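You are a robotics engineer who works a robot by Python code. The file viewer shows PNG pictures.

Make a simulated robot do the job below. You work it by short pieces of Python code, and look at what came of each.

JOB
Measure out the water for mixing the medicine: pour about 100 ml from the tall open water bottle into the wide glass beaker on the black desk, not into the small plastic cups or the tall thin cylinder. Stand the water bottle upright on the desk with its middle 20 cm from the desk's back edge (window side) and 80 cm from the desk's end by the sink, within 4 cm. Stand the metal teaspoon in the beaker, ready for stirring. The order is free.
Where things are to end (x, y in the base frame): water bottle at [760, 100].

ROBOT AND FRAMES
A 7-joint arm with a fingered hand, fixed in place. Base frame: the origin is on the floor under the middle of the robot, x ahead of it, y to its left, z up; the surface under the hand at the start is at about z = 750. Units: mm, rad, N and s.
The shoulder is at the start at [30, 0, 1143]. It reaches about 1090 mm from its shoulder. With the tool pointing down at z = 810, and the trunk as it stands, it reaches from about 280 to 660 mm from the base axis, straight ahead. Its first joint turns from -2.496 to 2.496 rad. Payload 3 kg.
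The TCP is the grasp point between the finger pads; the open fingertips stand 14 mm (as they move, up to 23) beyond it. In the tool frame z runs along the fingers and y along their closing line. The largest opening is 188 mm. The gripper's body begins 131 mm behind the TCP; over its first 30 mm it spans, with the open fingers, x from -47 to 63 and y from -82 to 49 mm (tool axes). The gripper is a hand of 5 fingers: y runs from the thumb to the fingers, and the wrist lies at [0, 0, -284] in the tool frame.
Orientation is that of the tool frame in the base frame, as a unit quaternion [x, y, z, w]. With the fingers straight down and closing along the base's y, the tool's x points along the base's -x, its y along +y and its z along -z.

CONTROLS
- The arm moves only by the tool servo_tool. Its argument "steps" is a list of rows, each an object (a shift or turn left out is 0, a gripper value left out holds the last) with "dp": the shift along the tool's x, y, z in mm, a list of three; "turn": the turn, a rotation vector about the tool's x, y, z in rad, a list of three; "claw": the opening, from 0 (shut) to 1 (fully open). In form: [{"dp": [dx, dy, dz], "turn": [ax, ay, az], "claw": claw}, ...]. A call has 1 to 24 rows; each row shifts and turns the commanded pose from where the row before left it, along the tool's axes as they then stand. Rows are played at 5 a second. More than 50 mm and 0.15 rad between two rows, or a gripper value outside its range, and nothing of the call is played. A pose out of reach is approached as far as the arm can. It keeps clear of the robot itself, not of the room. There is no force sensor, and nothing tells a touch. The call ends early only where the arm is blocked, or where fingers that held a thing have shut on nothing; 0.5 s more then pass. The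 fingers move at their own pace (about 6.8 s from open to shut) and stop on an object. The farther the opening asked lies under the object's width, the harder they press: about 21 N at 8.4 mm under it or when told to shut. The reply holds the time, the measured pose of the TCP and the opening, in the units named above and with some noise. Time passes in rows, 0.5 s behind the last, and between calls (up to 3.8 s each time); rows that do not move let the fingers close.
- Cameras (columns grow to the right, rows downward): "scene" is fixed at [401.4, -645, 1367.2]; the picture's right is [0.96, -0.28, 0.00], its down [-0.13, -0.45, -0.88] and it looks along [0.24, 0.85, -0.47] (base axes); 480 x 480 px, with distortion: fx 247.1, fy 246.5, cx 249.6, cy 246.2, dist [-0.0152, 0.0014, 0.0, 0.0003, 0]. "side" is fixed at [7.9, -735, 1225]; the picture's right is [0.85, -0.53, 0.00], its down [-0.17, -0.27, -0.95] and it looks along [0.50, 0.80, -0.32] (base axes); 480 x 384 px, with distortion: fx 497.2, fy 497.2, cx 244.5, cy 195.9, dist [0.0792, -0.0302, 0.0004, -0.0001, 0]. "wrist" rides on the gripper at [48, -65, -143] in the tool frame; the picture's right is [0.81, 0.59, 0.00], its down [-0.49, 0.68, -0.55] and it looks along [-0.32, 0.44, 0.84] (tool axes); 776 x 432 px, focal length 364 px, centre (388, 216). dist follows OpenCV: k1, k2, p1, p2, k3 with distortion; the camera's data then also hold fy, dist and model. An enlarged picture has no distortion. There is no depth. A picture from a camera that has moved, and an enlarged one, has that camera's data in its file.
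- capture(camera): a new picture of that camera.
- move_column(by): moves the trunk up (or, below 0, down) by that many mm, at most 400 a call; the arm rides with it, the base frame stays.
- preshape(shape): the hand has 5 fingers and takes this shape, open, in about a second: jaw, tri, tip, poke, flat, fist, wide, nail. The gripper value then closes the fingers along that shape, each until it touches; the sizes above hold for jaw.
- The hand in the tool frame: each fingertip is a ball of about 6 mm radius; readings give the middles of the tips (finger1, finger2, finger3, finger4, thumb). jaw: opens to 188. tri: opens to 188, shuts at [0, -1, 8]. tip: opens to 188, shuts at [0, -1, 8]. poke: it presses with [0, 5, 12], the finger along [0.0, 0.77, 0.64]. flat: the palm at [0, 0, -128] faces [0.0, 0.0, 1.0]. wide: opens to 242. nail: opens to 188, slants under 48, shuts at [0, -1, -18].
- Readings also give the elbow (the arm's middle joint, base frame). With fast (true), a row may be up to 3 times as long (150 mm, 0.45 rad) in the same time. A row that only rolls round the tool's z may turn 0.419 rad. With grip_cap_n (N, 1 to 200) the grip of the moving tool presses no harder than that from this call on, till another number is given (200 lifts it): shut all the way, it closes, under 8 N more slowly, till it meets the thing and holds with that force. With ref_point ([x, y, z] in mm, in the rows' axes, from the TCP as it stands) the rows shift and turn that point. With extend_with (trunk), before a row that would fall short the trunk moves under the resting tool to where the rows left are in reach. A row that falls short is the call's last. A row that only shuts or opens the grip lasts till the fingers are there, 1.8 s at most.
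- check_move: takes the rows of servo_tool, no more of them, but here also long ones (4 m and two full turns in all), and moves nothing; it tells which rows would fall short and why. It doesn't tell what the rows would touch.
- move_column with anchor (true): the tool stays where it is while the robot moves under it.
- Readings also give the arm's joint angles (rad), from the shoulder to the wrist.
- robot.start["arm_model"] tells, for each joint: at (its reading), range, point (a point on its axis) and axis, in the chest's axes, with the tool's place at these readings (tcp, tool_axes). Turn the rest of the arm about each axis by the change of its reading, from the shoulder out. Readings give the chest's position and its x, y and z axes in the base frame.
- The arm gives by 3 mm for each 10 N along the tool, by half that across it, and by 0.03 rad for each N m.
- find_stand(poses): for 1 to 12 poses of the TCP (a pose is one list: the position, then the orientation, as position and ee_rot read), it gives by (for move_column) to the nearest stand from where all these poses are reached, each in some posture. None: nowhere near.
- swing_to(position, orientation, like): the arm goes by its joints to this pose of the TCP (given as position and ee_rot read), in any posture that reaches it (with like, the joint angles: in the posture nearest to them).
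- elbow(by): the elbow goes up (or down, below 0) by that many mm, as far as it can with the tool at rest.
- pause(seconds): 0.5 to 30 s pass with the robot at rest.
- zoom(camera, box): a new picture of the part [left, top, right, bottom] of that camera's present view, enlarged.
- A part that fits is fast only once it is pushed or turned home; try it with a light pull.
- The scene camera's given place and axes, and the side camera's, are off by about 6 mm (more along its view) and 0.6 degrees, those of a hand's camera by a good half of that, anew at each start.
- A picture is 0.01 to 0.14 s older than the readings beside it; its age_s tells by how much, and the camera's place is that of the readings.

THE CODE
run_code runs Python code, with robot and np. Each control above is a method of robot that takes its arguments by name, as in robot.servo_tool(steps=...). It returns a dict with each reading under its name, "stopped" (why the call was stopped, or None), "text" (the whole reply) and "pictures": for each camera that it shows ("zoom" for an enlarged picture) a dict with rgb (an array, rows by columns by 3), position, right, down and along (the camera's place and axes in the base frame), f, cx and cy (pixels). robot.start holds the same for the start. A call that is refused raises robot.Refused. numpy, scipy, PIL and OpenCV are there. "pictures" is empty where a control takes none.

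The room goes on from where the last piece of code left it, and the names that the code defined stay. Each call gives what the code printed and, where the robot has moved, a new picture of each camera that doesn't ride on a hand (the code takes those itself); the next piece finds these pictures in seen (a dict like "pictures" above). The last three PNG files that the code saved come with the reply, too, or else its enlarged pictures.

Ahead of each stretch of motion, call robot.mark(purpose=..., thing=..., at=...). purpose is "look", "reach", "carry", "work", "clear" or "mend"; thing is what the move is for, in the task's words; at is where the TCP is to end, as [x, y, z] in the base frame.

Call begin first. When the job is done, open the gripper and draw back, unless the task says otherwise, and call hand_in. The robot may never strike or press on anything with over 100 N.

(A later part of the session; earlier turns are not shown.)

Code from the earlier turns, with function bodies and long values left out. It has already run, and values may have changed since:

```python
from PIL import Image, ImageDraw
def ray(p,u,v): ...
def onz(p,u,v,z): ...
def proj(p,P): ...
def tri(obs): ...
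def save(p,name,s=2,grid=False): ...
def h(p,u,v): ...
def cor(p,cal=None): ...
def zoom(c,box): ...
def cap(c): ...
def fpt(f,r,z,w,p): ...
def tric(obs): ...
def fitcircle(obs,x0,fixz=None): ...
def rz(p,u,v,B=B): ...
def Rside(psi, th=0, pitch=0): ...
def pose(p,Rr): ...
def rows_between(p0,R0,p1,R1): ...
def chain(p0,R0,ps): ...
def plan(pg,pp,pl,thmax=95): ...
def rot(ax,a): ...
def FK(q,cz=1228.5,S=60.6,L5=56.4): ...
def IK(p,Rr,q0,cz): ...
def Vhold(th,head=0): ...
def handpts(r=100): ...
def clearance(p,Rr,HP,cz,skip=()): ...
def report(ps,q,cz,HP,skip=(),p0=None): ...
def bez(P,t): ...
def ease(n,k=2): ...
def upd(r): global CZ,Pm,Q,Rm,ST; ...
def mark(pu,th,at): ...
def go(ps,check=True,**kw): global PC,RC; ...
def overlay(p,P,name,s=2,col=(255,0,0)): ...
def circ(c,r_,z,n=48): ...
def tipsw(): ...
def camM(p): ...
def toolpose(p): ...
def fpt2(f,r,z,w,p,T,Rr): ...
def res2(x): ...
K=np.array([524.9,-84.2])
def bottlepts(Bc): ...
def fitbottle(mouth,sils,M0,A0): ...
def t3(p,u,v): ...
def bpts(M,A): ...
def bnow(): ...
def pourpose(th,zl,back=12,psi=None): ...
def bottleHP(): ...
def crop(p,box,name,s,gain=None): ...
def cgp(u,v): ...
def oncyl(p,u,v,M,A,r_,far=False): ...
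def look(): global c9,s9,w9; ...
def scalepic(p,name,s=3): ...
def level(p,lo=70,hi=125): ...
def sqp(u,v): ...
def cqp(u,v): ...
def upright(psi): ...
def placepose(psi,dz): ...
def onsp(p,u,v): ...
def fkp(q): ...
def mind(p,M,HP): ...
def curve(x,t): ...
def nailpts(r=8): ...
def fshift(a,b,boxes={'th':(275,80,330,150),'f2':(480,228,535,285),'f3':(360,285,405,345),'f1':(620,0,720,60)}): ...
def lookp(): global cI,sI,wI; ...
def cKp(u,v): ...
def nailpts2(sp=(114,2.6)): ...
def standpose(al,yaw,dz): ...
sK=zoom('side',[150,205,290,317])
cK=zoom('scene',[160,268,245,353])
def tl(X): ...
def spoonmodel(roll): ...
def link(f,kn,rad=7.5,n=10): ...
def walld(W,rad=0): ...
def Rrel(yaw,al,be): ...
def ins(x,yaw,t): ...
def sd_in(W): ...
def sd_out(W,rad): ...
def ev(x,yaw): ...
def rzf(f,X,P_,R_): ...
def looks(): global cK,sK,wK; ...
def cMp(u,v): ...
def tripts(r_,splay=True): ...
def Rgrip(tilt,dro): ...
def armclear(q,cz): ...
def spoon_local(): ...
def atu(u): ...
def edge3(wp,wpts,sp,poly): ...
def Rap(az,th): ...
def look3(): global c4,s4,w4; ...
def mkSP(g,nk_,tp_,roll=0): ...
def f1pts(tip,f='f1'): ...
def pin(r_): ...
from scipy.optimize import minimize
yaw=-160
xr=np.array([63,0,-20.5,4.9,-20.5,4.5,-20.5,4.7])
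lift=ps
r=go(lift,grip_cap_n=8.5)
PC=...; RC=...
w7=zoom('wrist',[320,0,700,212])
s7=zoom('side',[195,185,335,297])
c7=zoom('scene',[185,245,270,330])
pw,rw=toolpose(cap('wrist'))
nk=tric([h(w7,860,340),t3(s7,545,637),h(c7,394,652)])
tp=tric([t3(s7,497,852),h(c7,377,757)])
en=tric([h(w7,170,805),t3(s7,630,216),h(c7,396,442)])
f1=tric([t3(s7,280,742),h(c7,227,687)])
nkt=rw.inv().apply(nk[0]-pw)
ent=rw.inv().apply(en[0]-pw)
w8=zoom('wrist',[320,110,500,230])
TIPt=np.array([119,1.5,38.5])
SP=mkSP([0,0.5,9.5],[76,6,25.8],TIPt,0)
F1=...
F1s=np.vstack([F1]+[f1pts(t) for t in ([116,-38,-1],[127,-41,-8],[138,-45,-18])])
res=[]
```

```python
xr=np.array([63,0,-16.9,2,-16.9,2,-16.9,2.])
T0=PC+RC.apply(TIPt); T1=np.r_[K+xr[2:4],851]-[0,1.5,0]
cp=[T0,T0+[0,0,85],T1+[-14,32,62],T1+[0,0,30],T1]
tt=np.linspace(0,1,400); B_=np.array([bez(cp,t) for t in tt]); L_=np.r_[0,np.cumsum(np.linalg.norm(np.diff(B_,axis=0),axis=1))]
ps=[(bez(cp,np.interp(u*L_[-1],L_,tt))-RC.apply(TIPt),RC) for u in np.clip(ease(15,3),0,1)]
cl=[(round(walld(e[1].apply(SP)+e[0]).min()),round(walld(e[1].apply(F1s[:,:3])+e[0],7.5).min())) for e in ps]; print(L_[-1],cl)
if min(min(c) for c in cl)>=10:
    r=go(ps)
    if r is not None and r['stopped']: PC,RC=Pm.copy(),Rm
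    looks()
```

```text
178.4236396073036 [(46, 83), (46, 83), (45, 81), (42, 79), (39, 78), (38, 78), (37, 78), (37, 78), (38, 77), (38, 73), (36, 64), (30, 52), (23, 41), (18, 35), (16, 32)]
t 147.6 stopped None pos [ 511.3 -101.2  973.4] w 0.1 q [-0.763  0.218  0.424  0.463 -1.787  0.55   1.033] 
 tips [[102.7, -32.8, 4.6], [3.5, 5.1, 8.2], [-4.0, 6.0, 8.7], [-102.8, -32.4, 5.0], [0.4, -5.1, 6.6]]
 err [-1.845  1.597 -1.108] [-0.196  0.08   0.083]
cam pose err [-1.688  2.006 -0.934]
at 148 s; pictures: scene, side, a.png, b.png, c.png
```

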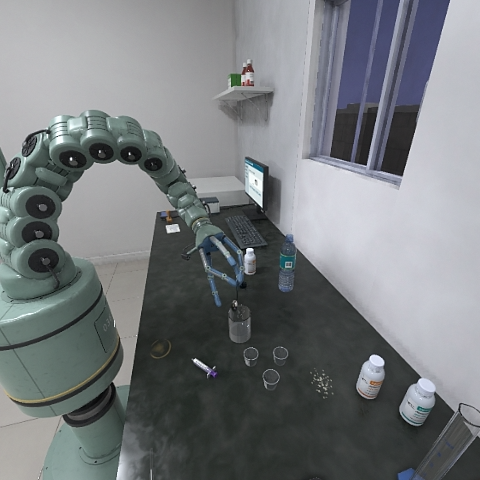

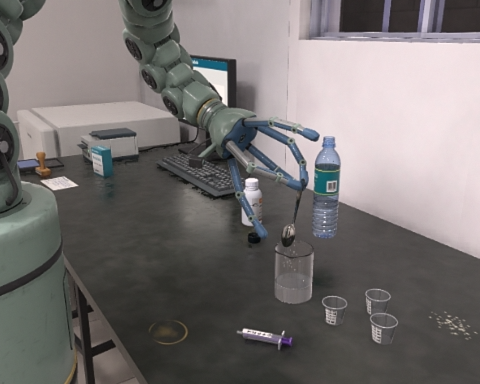

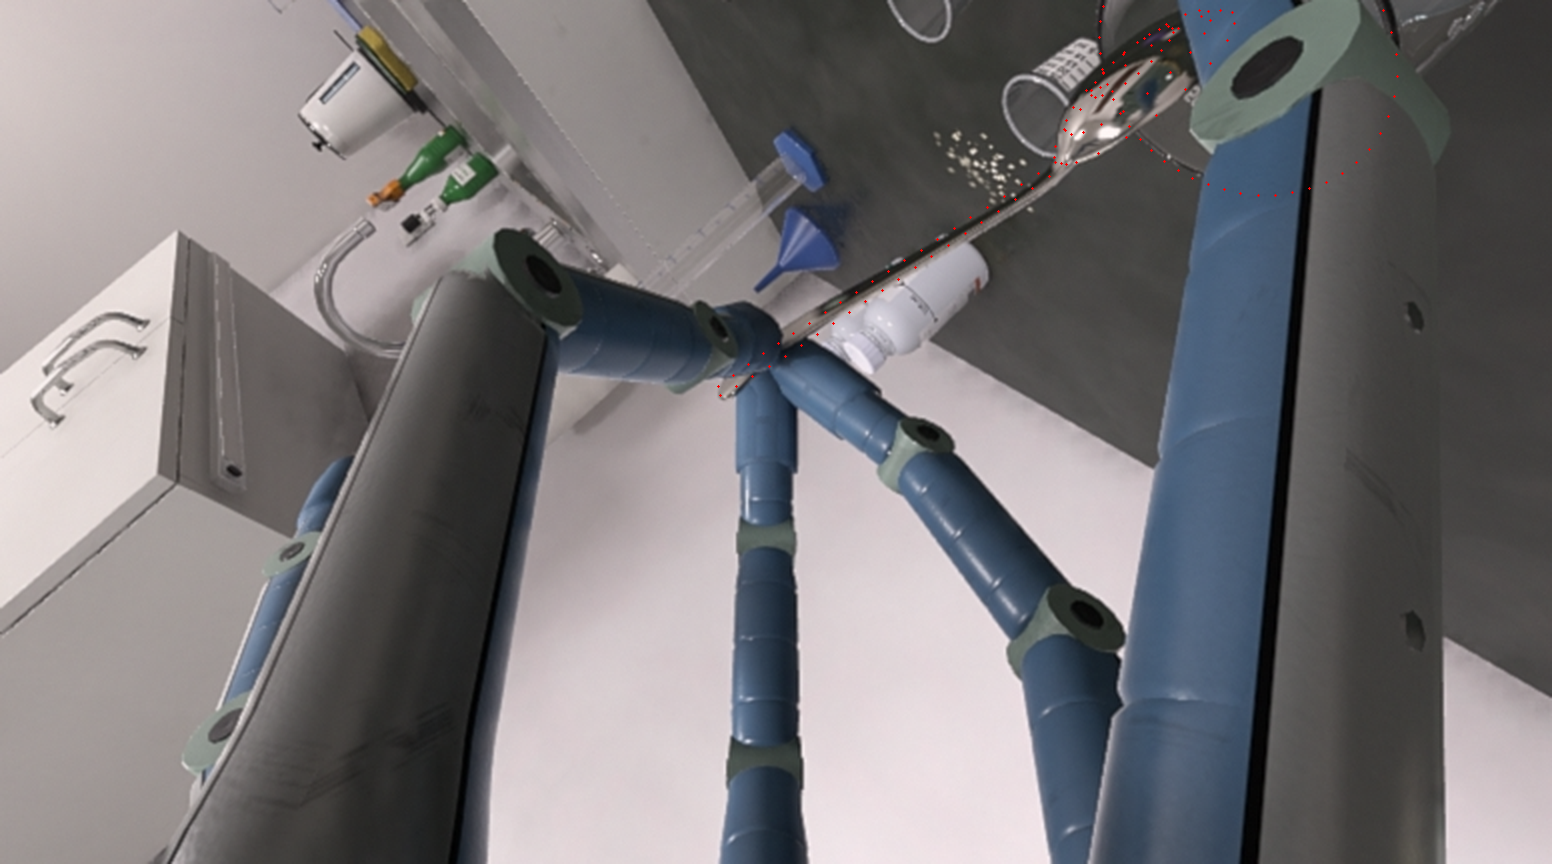

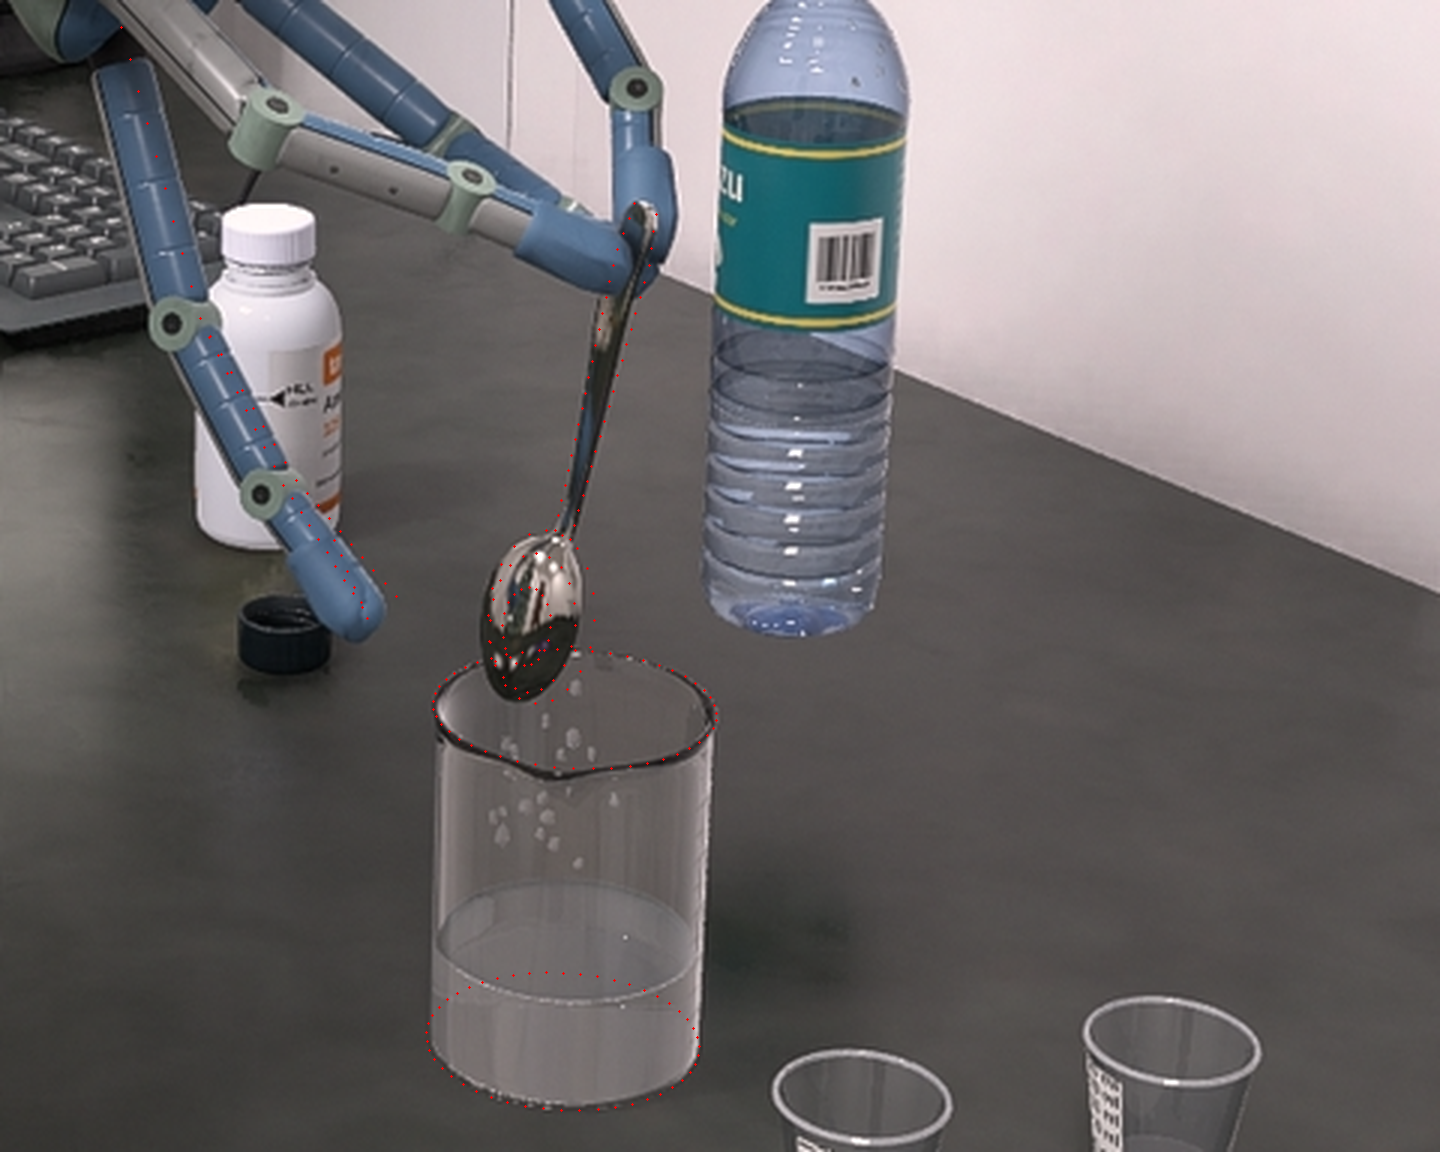

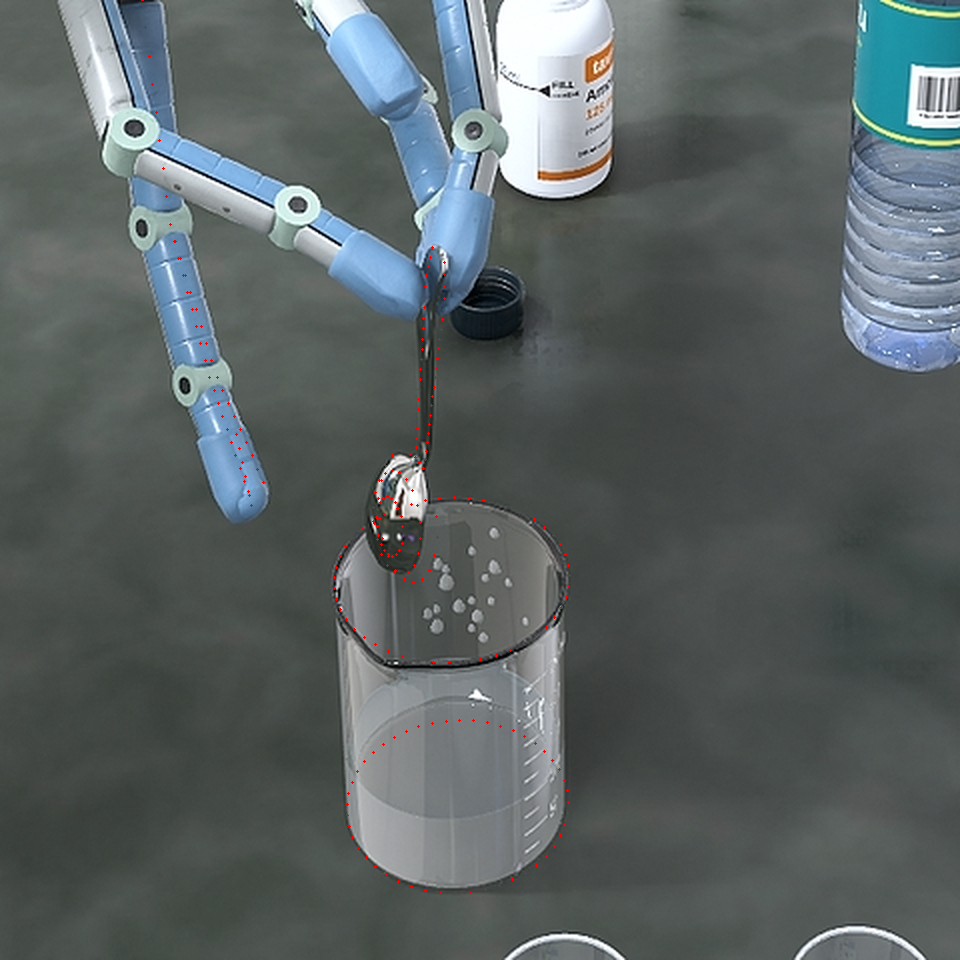

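```python
print(tric([t3(sK,516,701),h(cK,403,574)]), PC+RC.apply(TIPt))
P0_=PC.copy()
ps=[(P0_+[2*min(1,u*4),0,-95.5*u],RC) for u in np.clip(ease(13,4),0,1)]
r=go(ps)
if r is not None and r['stopped']: PC,RC=Pm.copy(),Rm
wK=cap('wrist'); pw,rw=toolpose(wK); print(pw-PC, pw+rw.apply(TIPt))
sK=zoom('side',[225,205,355,309]); save(sK,'b.png',3); cK=zoom('scene',[200,275,275,350]); save(cK,'c.png',2); save(wK,'a.png',1)
```

```text
(array([510.096, -80.981, 847.973]), [1.1, 1.1]) [508.  -83.7 851. ]
t 150.7 stopped None pos [ 513.3 -102.7  878. ] w 0.1 q [-0.777  0.318  0.408  0.442 -1.798  0.487  1.204] 
 tips [[102.7, -32.8, 4.6], [3.5, 5.1, 8.2], [-4.0, 6.0, 8.7], [-102.8, -32.4, 5.0], [0.4, -5.1, 6.6]]
 err [-1.845  0.097 -1.008] [-0.053 -0.094 -0.084]
[-1.035  0.988 -1.189] [509.068 -82.648 754.317]
at 151 s; pictures: scene, side, b.png, c.png, a.png
```

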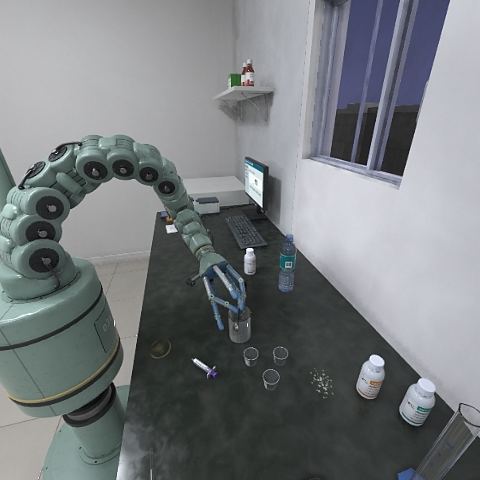

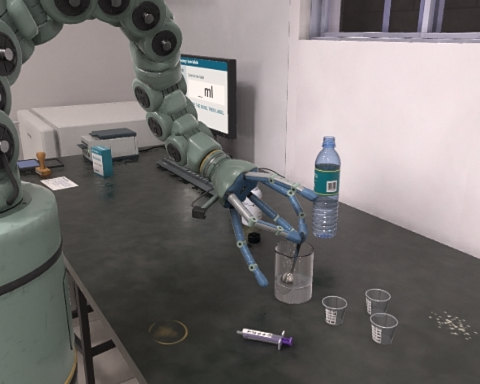

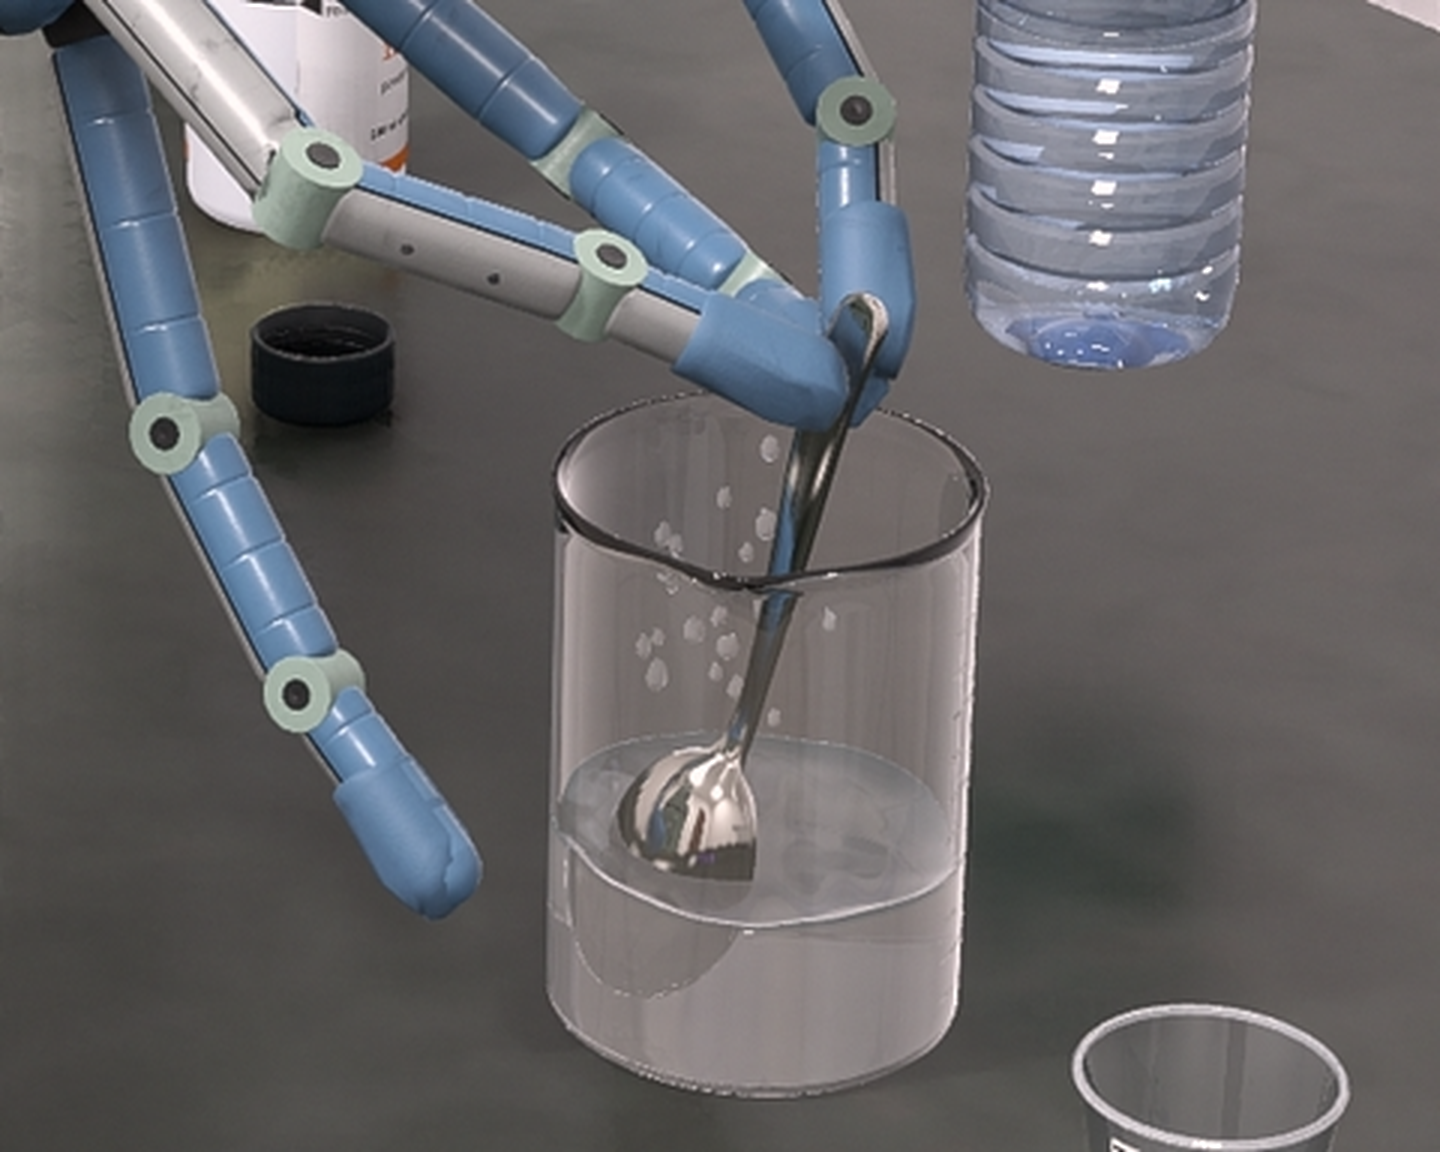

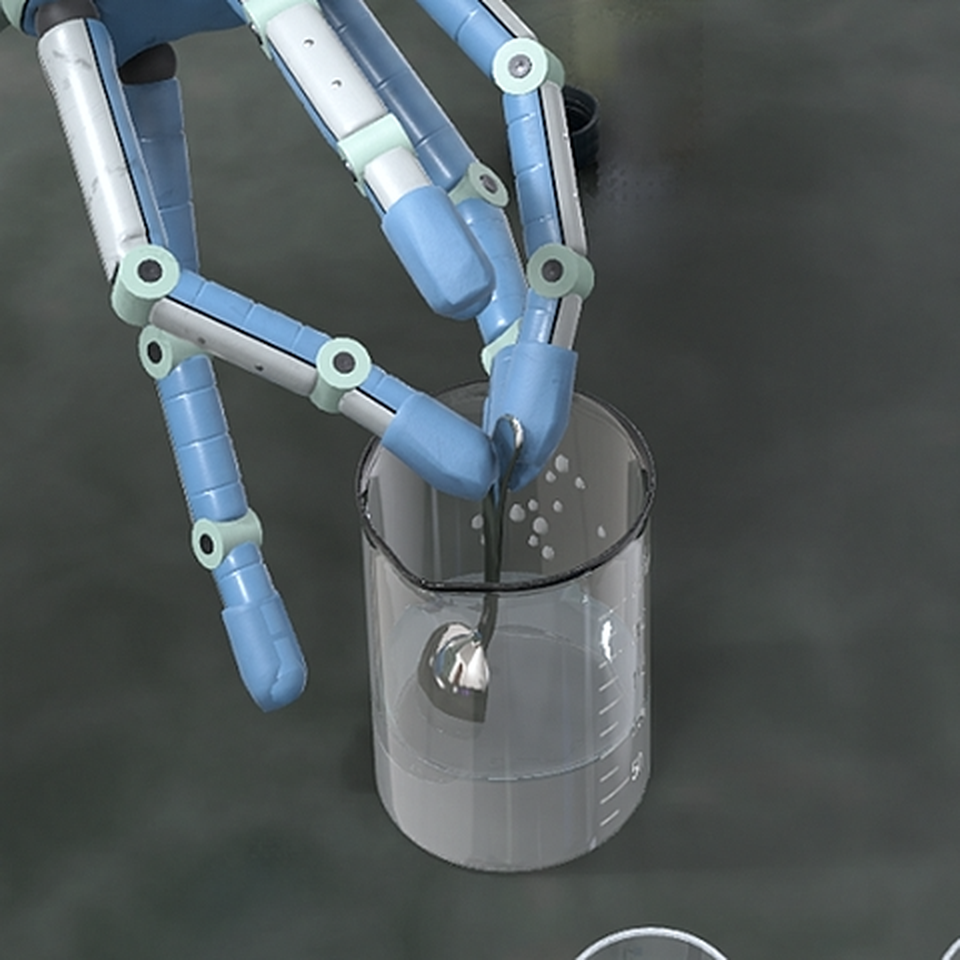

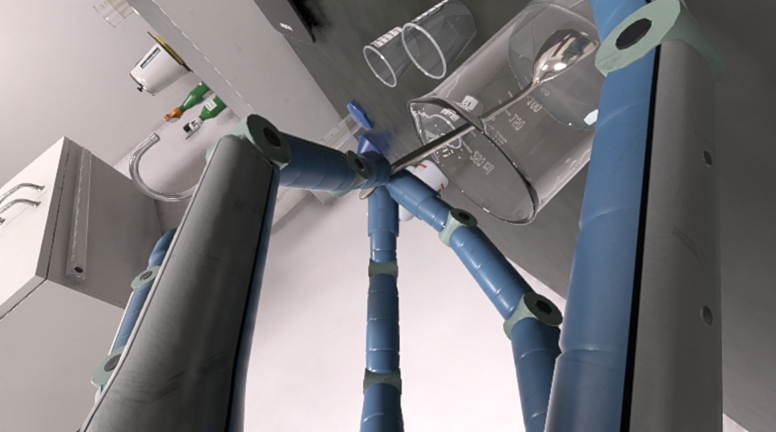

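```python
Pend=PC+[-45,95,125]
mark('clear','metal teaspoon',Pend)
r=upd(robot.servo_tool(steps=[{'claw':17/188}]))
wK=cap('wrist'); sK=zoom('side',[225,205,355,309]); save(sK,'b.png',3); cK=zoom('scene',[200,275,275,350]); save(cK,'c.png',2); save(wK,'a.png',1)
```

```text
t 152.3 stopped None pos [ 513.3 -102.6  878. ] w 16.1 q [-0.777  0.318  0.408  0.442 -1.798  0.487  1.204] 
 tips [[137.2, -44.0, -16.8], [8.5, 12.2, 8.3], [-8.5, 11.4, 8.6], [-137.0, -44.1, -17.1], [0.0, -14.5, 6.8]]
at 152 s; pictures: scene, side, b.png, c.png, a.png
```

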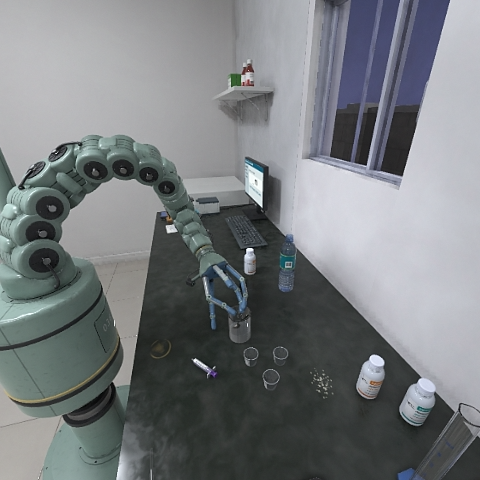

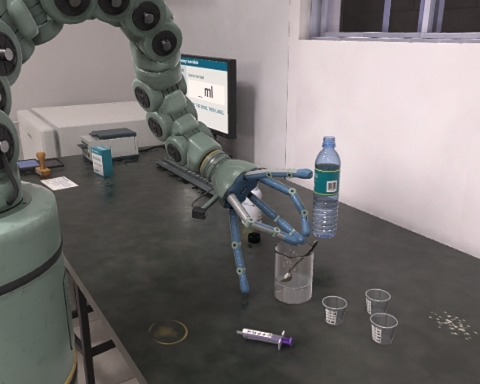

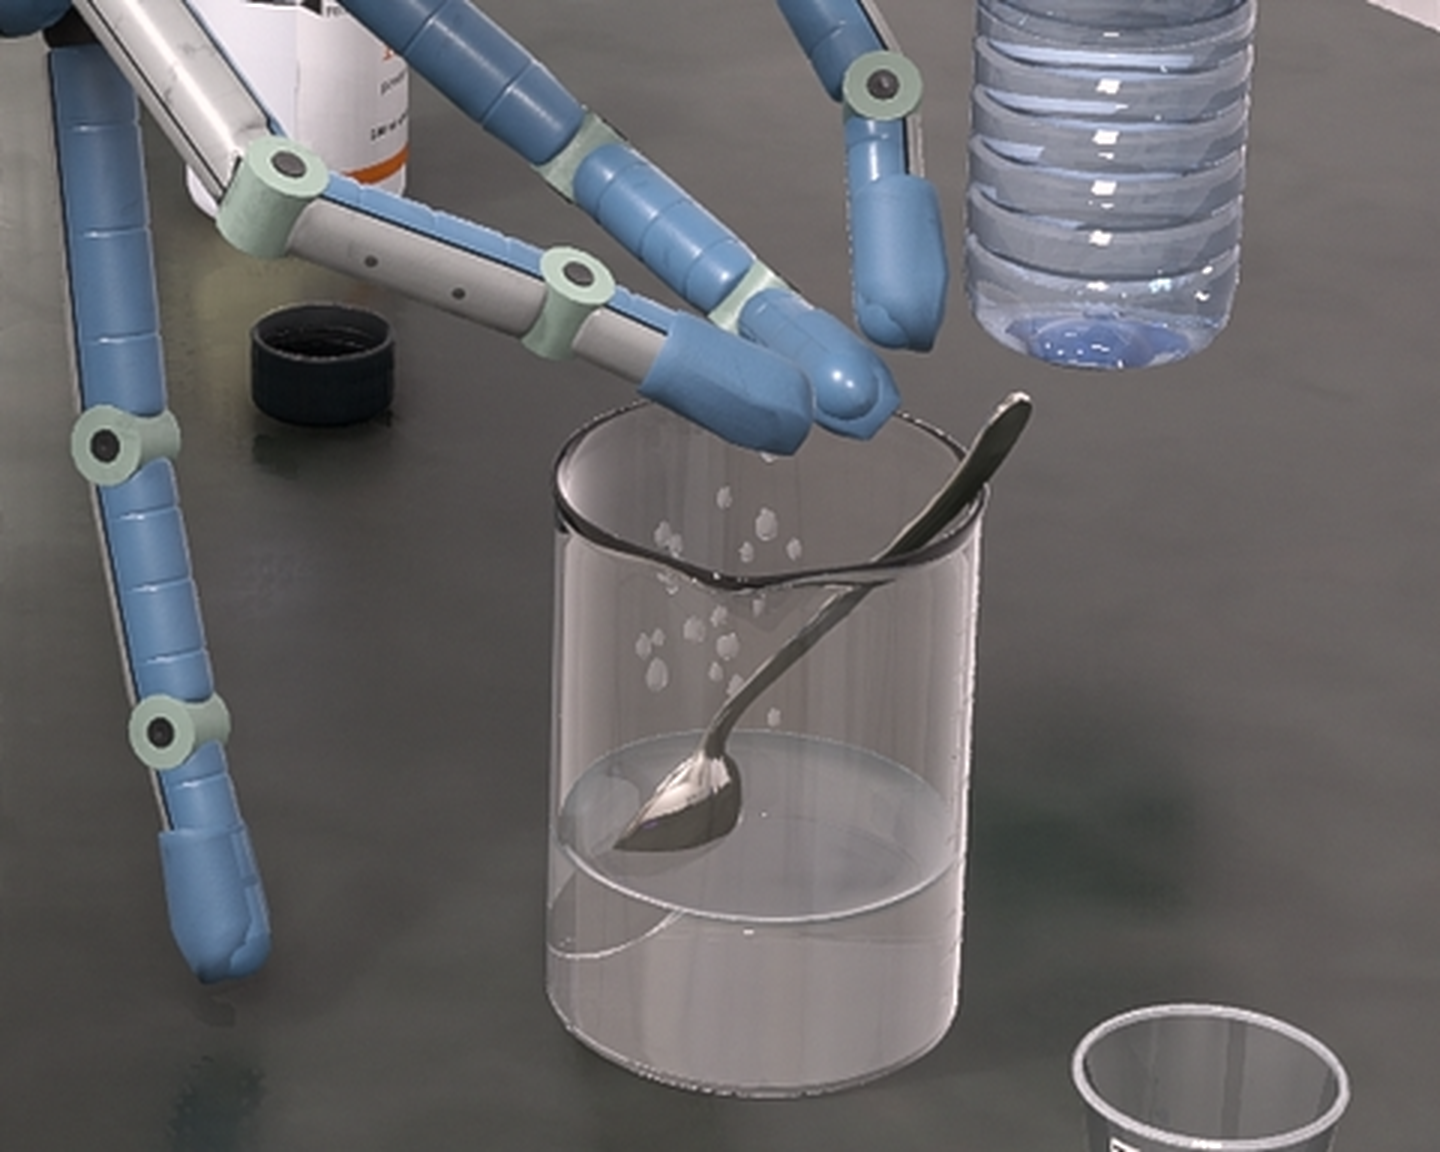

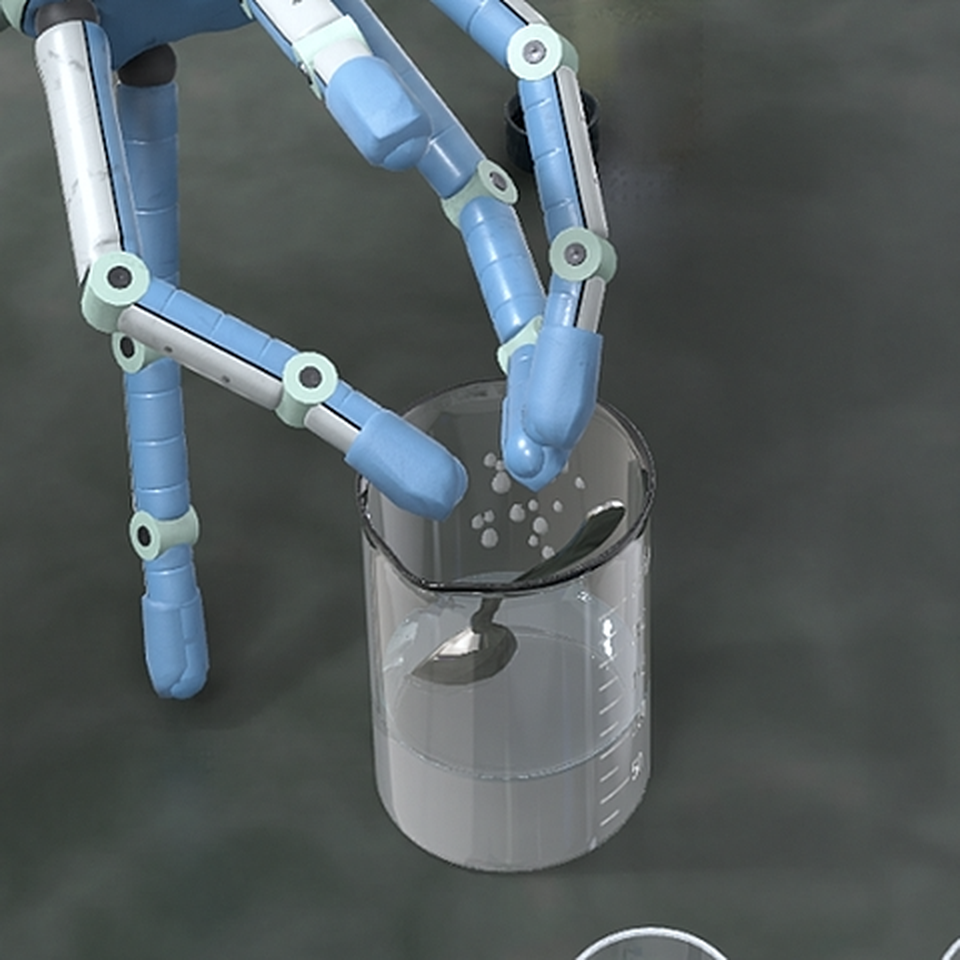

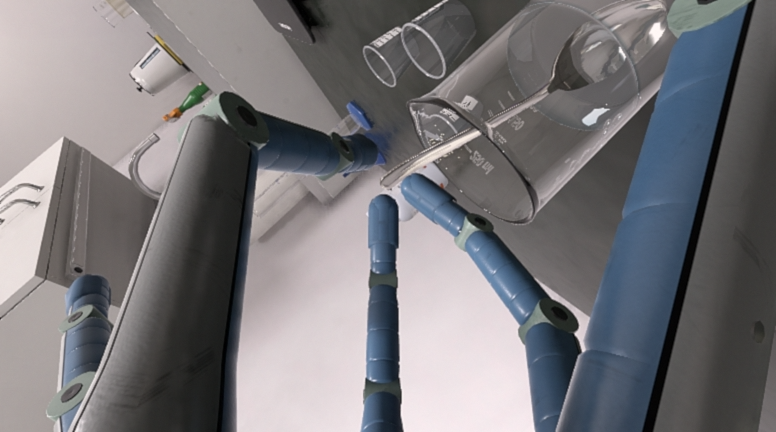

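```python
P0_=PC.copy(); ps=[]
for u in np.clip(ease(14,3),0,1):
    p=bez([P0_,P0_+[-15,30,65],Pend],u); ps.append((p,RC,1.0 if p[2]-P0_[2]>55 else None))
for e in ps: print(np.round(e[0]),e[2],clearance(e[0],e[1],np.vstack([tripts(100),tripts(57),pin(15)]) if e[2] else np.vstack([pin(15),tripts(15)]),CZ))
r=go(ps)
if r is not None and r['stopped']: PC,RC=Pm.copy(),Rm
sK=zoom('side',[255,230,345,302]); save(sK,'a.png',2)
cK=zoom('scene',[215,298,265,348]); overlay(cK,np.vstack([circ(K,35.2,844.8)]),'b.png',2)
cA=zoom('scene',[170,215,350,395]); overlay(cA,np.vstack([circ(np.array([760,100]),31,752)]),'c.png',2)
```

```text
[ 514. -101.  882.] None [('desk', 8), ('beaker', 15), ('c1', 97)]
[513. -98. 889.] None [('desk', 15), ('beaker', 21), ('c1', 104)]
[510. -93. 898.] None [('desk', 24), ('beaker', 31), ('c1', 114)]
[507. -87. 910.] None [('desk', 36), ('beaker', 42), ('c1', 127)]
[504. -80. 921.] None [('desk', 47), ('beaker', 53), ('c1', 140)]
[500. -72. 932.] None [('desk', 58), ('beaker', 65), ('c1', 154)]
[496. -64. 943.] 1.0 [('beaker', 51), ('desk', 69), ('c1', 168)]
[492. -55. 954.] 1.0 [('beaker', 63), ('desk', 80), ('c1', 181)]
[488. -46. 964.] 1.0 [('beaker', 75), ('desk', 90), ('bottle', 189)]
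[484. -37. 975.] 1.0 [('beaker', 88), ('desk', 101), ('bottle', 189)]
[479. -27. 986.] 1.0 [('beaker', 102), ('desk', 112), ('bottle', 190)]
[475. -17. 995.] 1.0 [('beaker', 114), ('desk', 121), ('bottle', 190)]
[ 472.  -11. 1001.] 1.0 [('beaker', 123), ('desk', 127), ('bottle', 191)]
[ 470.   -8. 1004.] 1.0 [('beaker', 127), ('desk', 130), ('bottle', 192)]
t 155.6 stopped None pos [ 470.8   -6.9 1004.3] w 187.5 q [-1.035  0.204  0.408  0.433 -1.559  0.592  1.04 ] 
 tips [[137.5, -44.5, -17.7], [58.8, 81.2, 7.9], [-58.5, 81.2, 7.5], [-138.1, -45.0, -18.2], [0.5, -99.9, 8.4]]
 err [0.655 0.897 0.292] [ 0.166 -0.057 -0.093]
at 156 s; pictures: scene, side, a.png, b.png, c.png
```

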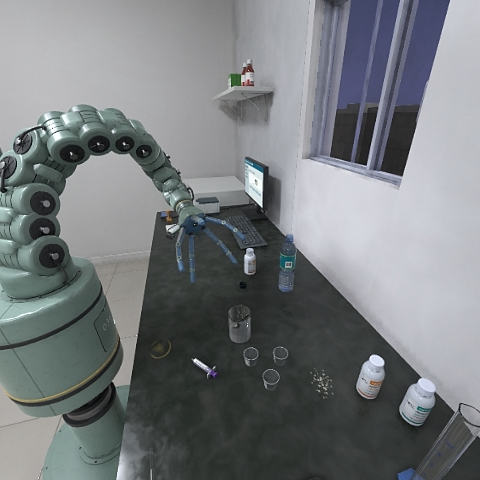

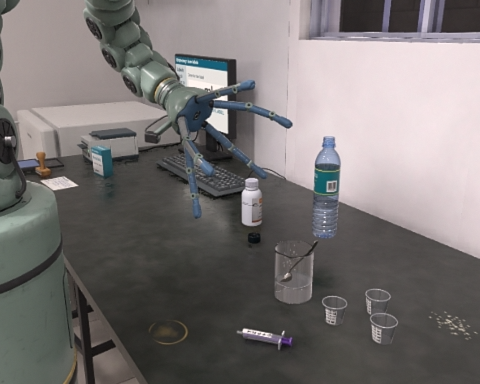

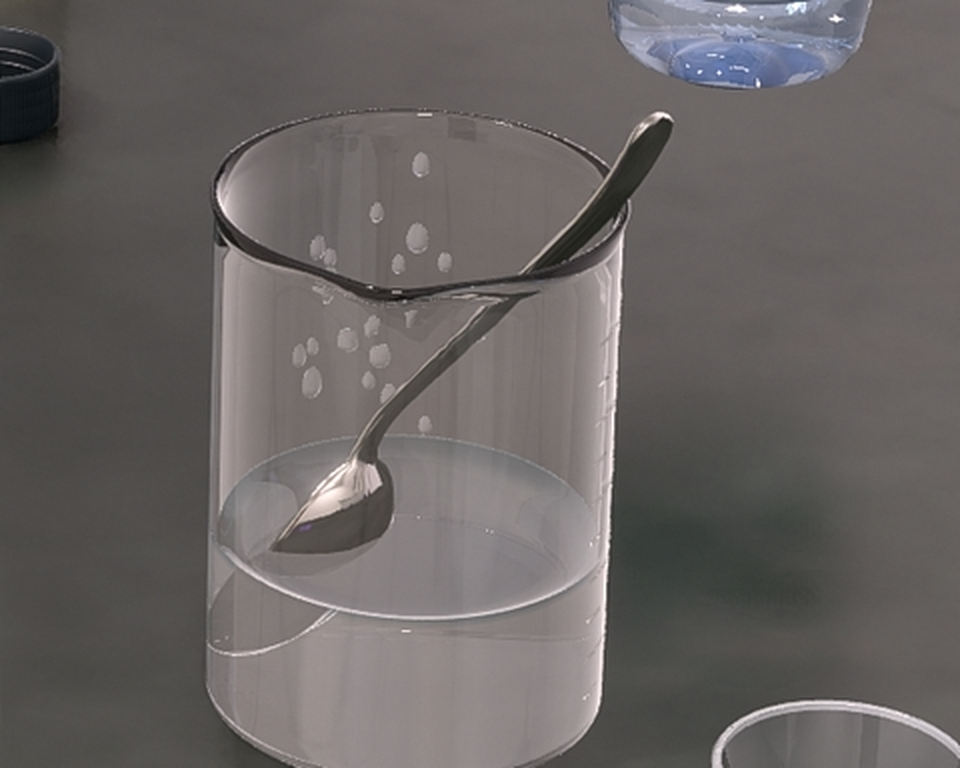

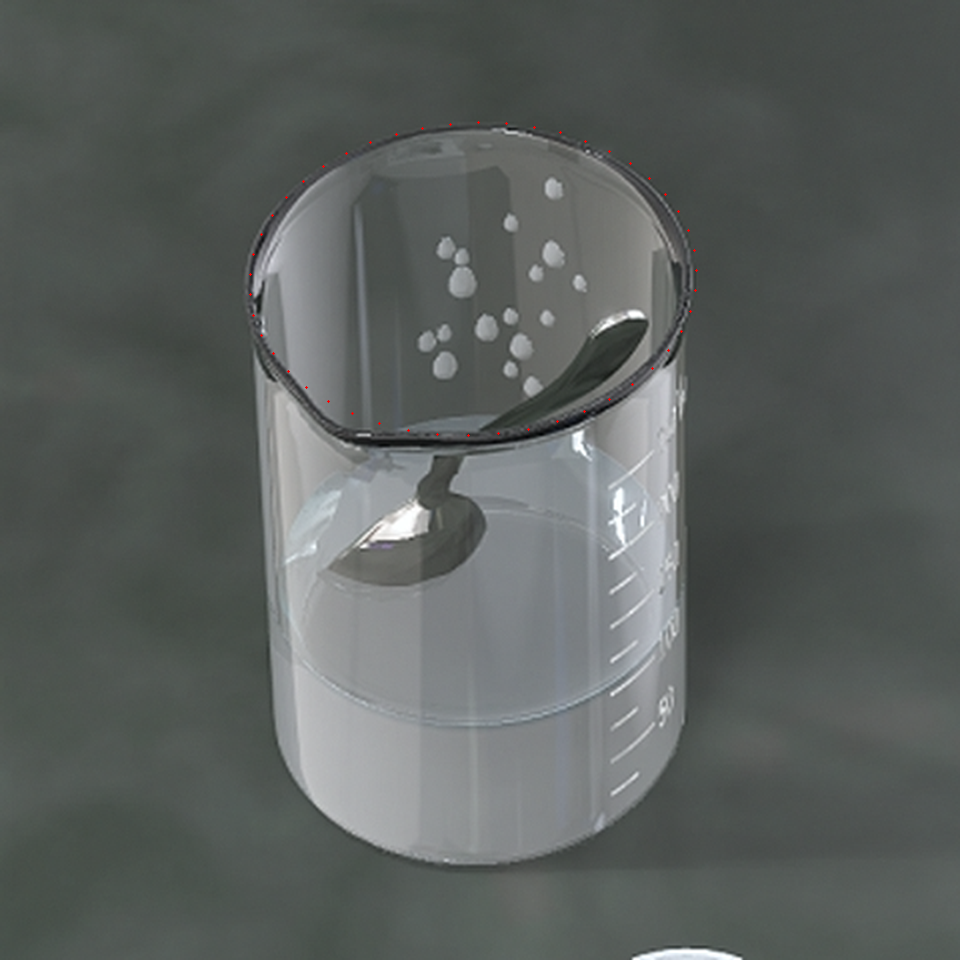

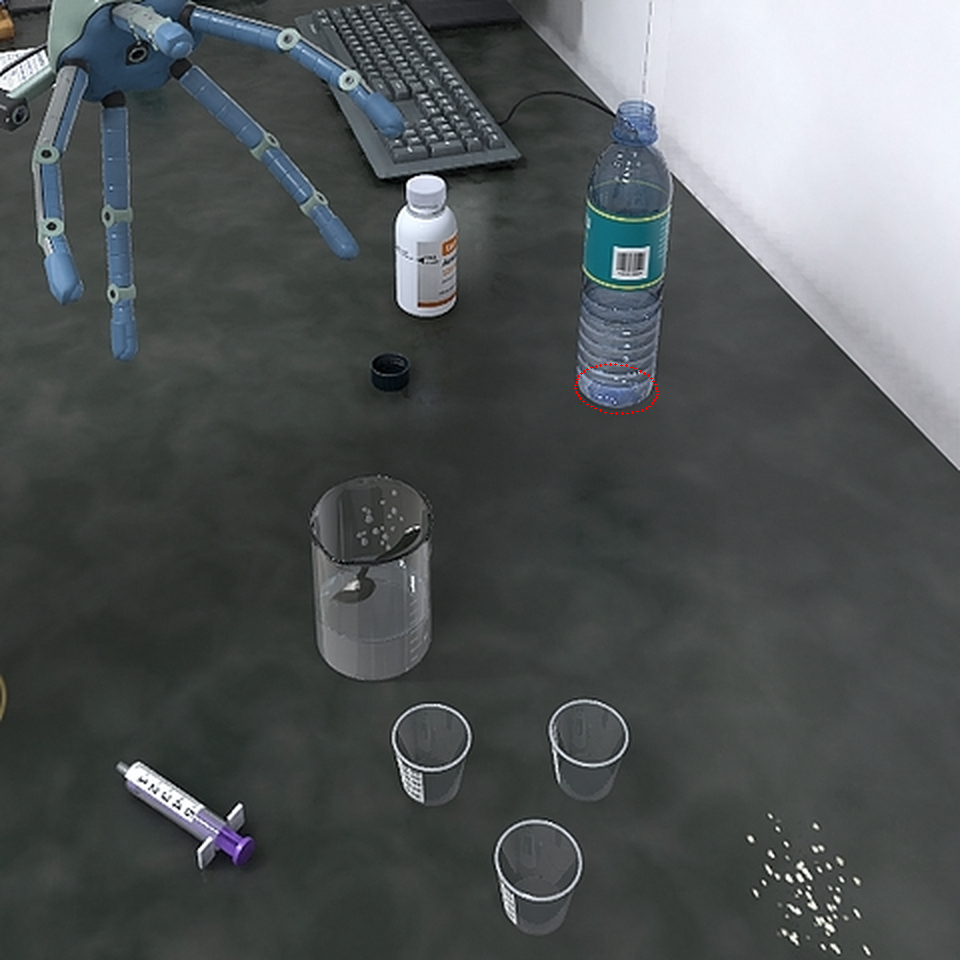

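```python
a=np.hstack([robot.start['pictures']['scene']['rgb'],cap('scene')['rgb']]); b=np.hstack([robot.start['pictures']['side']['rgb'],cap('side')['rgb']])
Image.fromarray(a).resize((1920,960),Image.LANCZOS).save('a.png'); Image.fromarray(b).resize((1920,768),Image.LANCZOS).save('b.png')
```

```text
at 156 s; pictures: a.png, b.png
```

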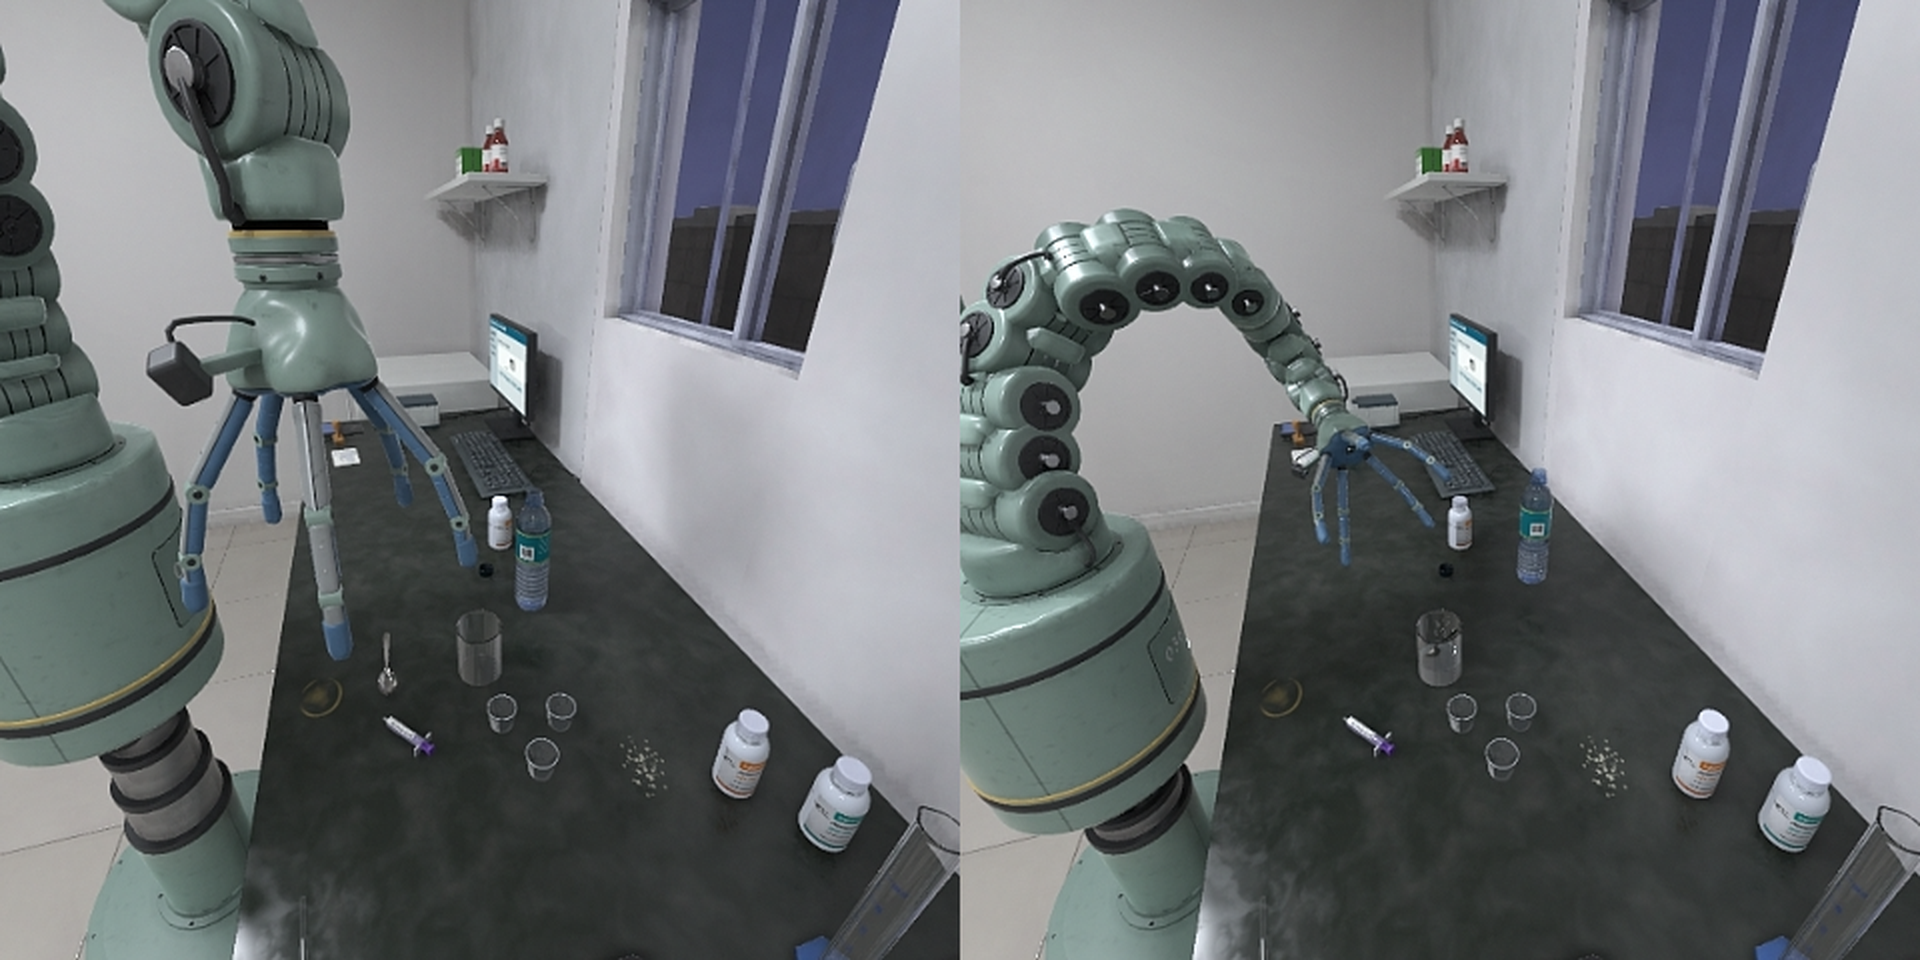

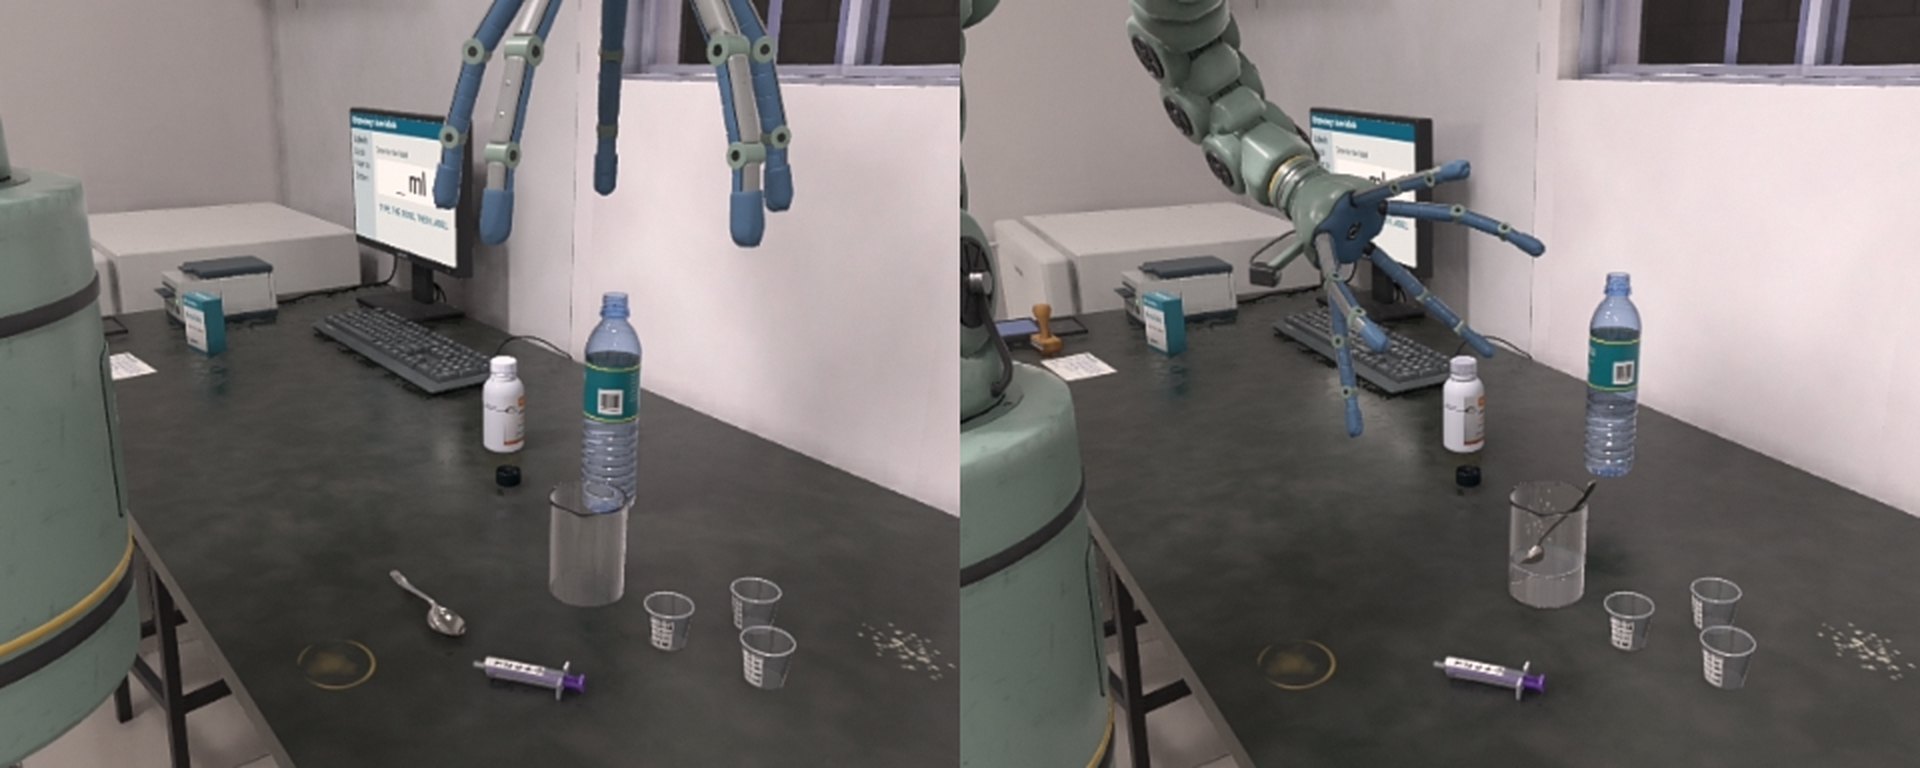

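Request:
hand_in()

```text
Handed in.
```

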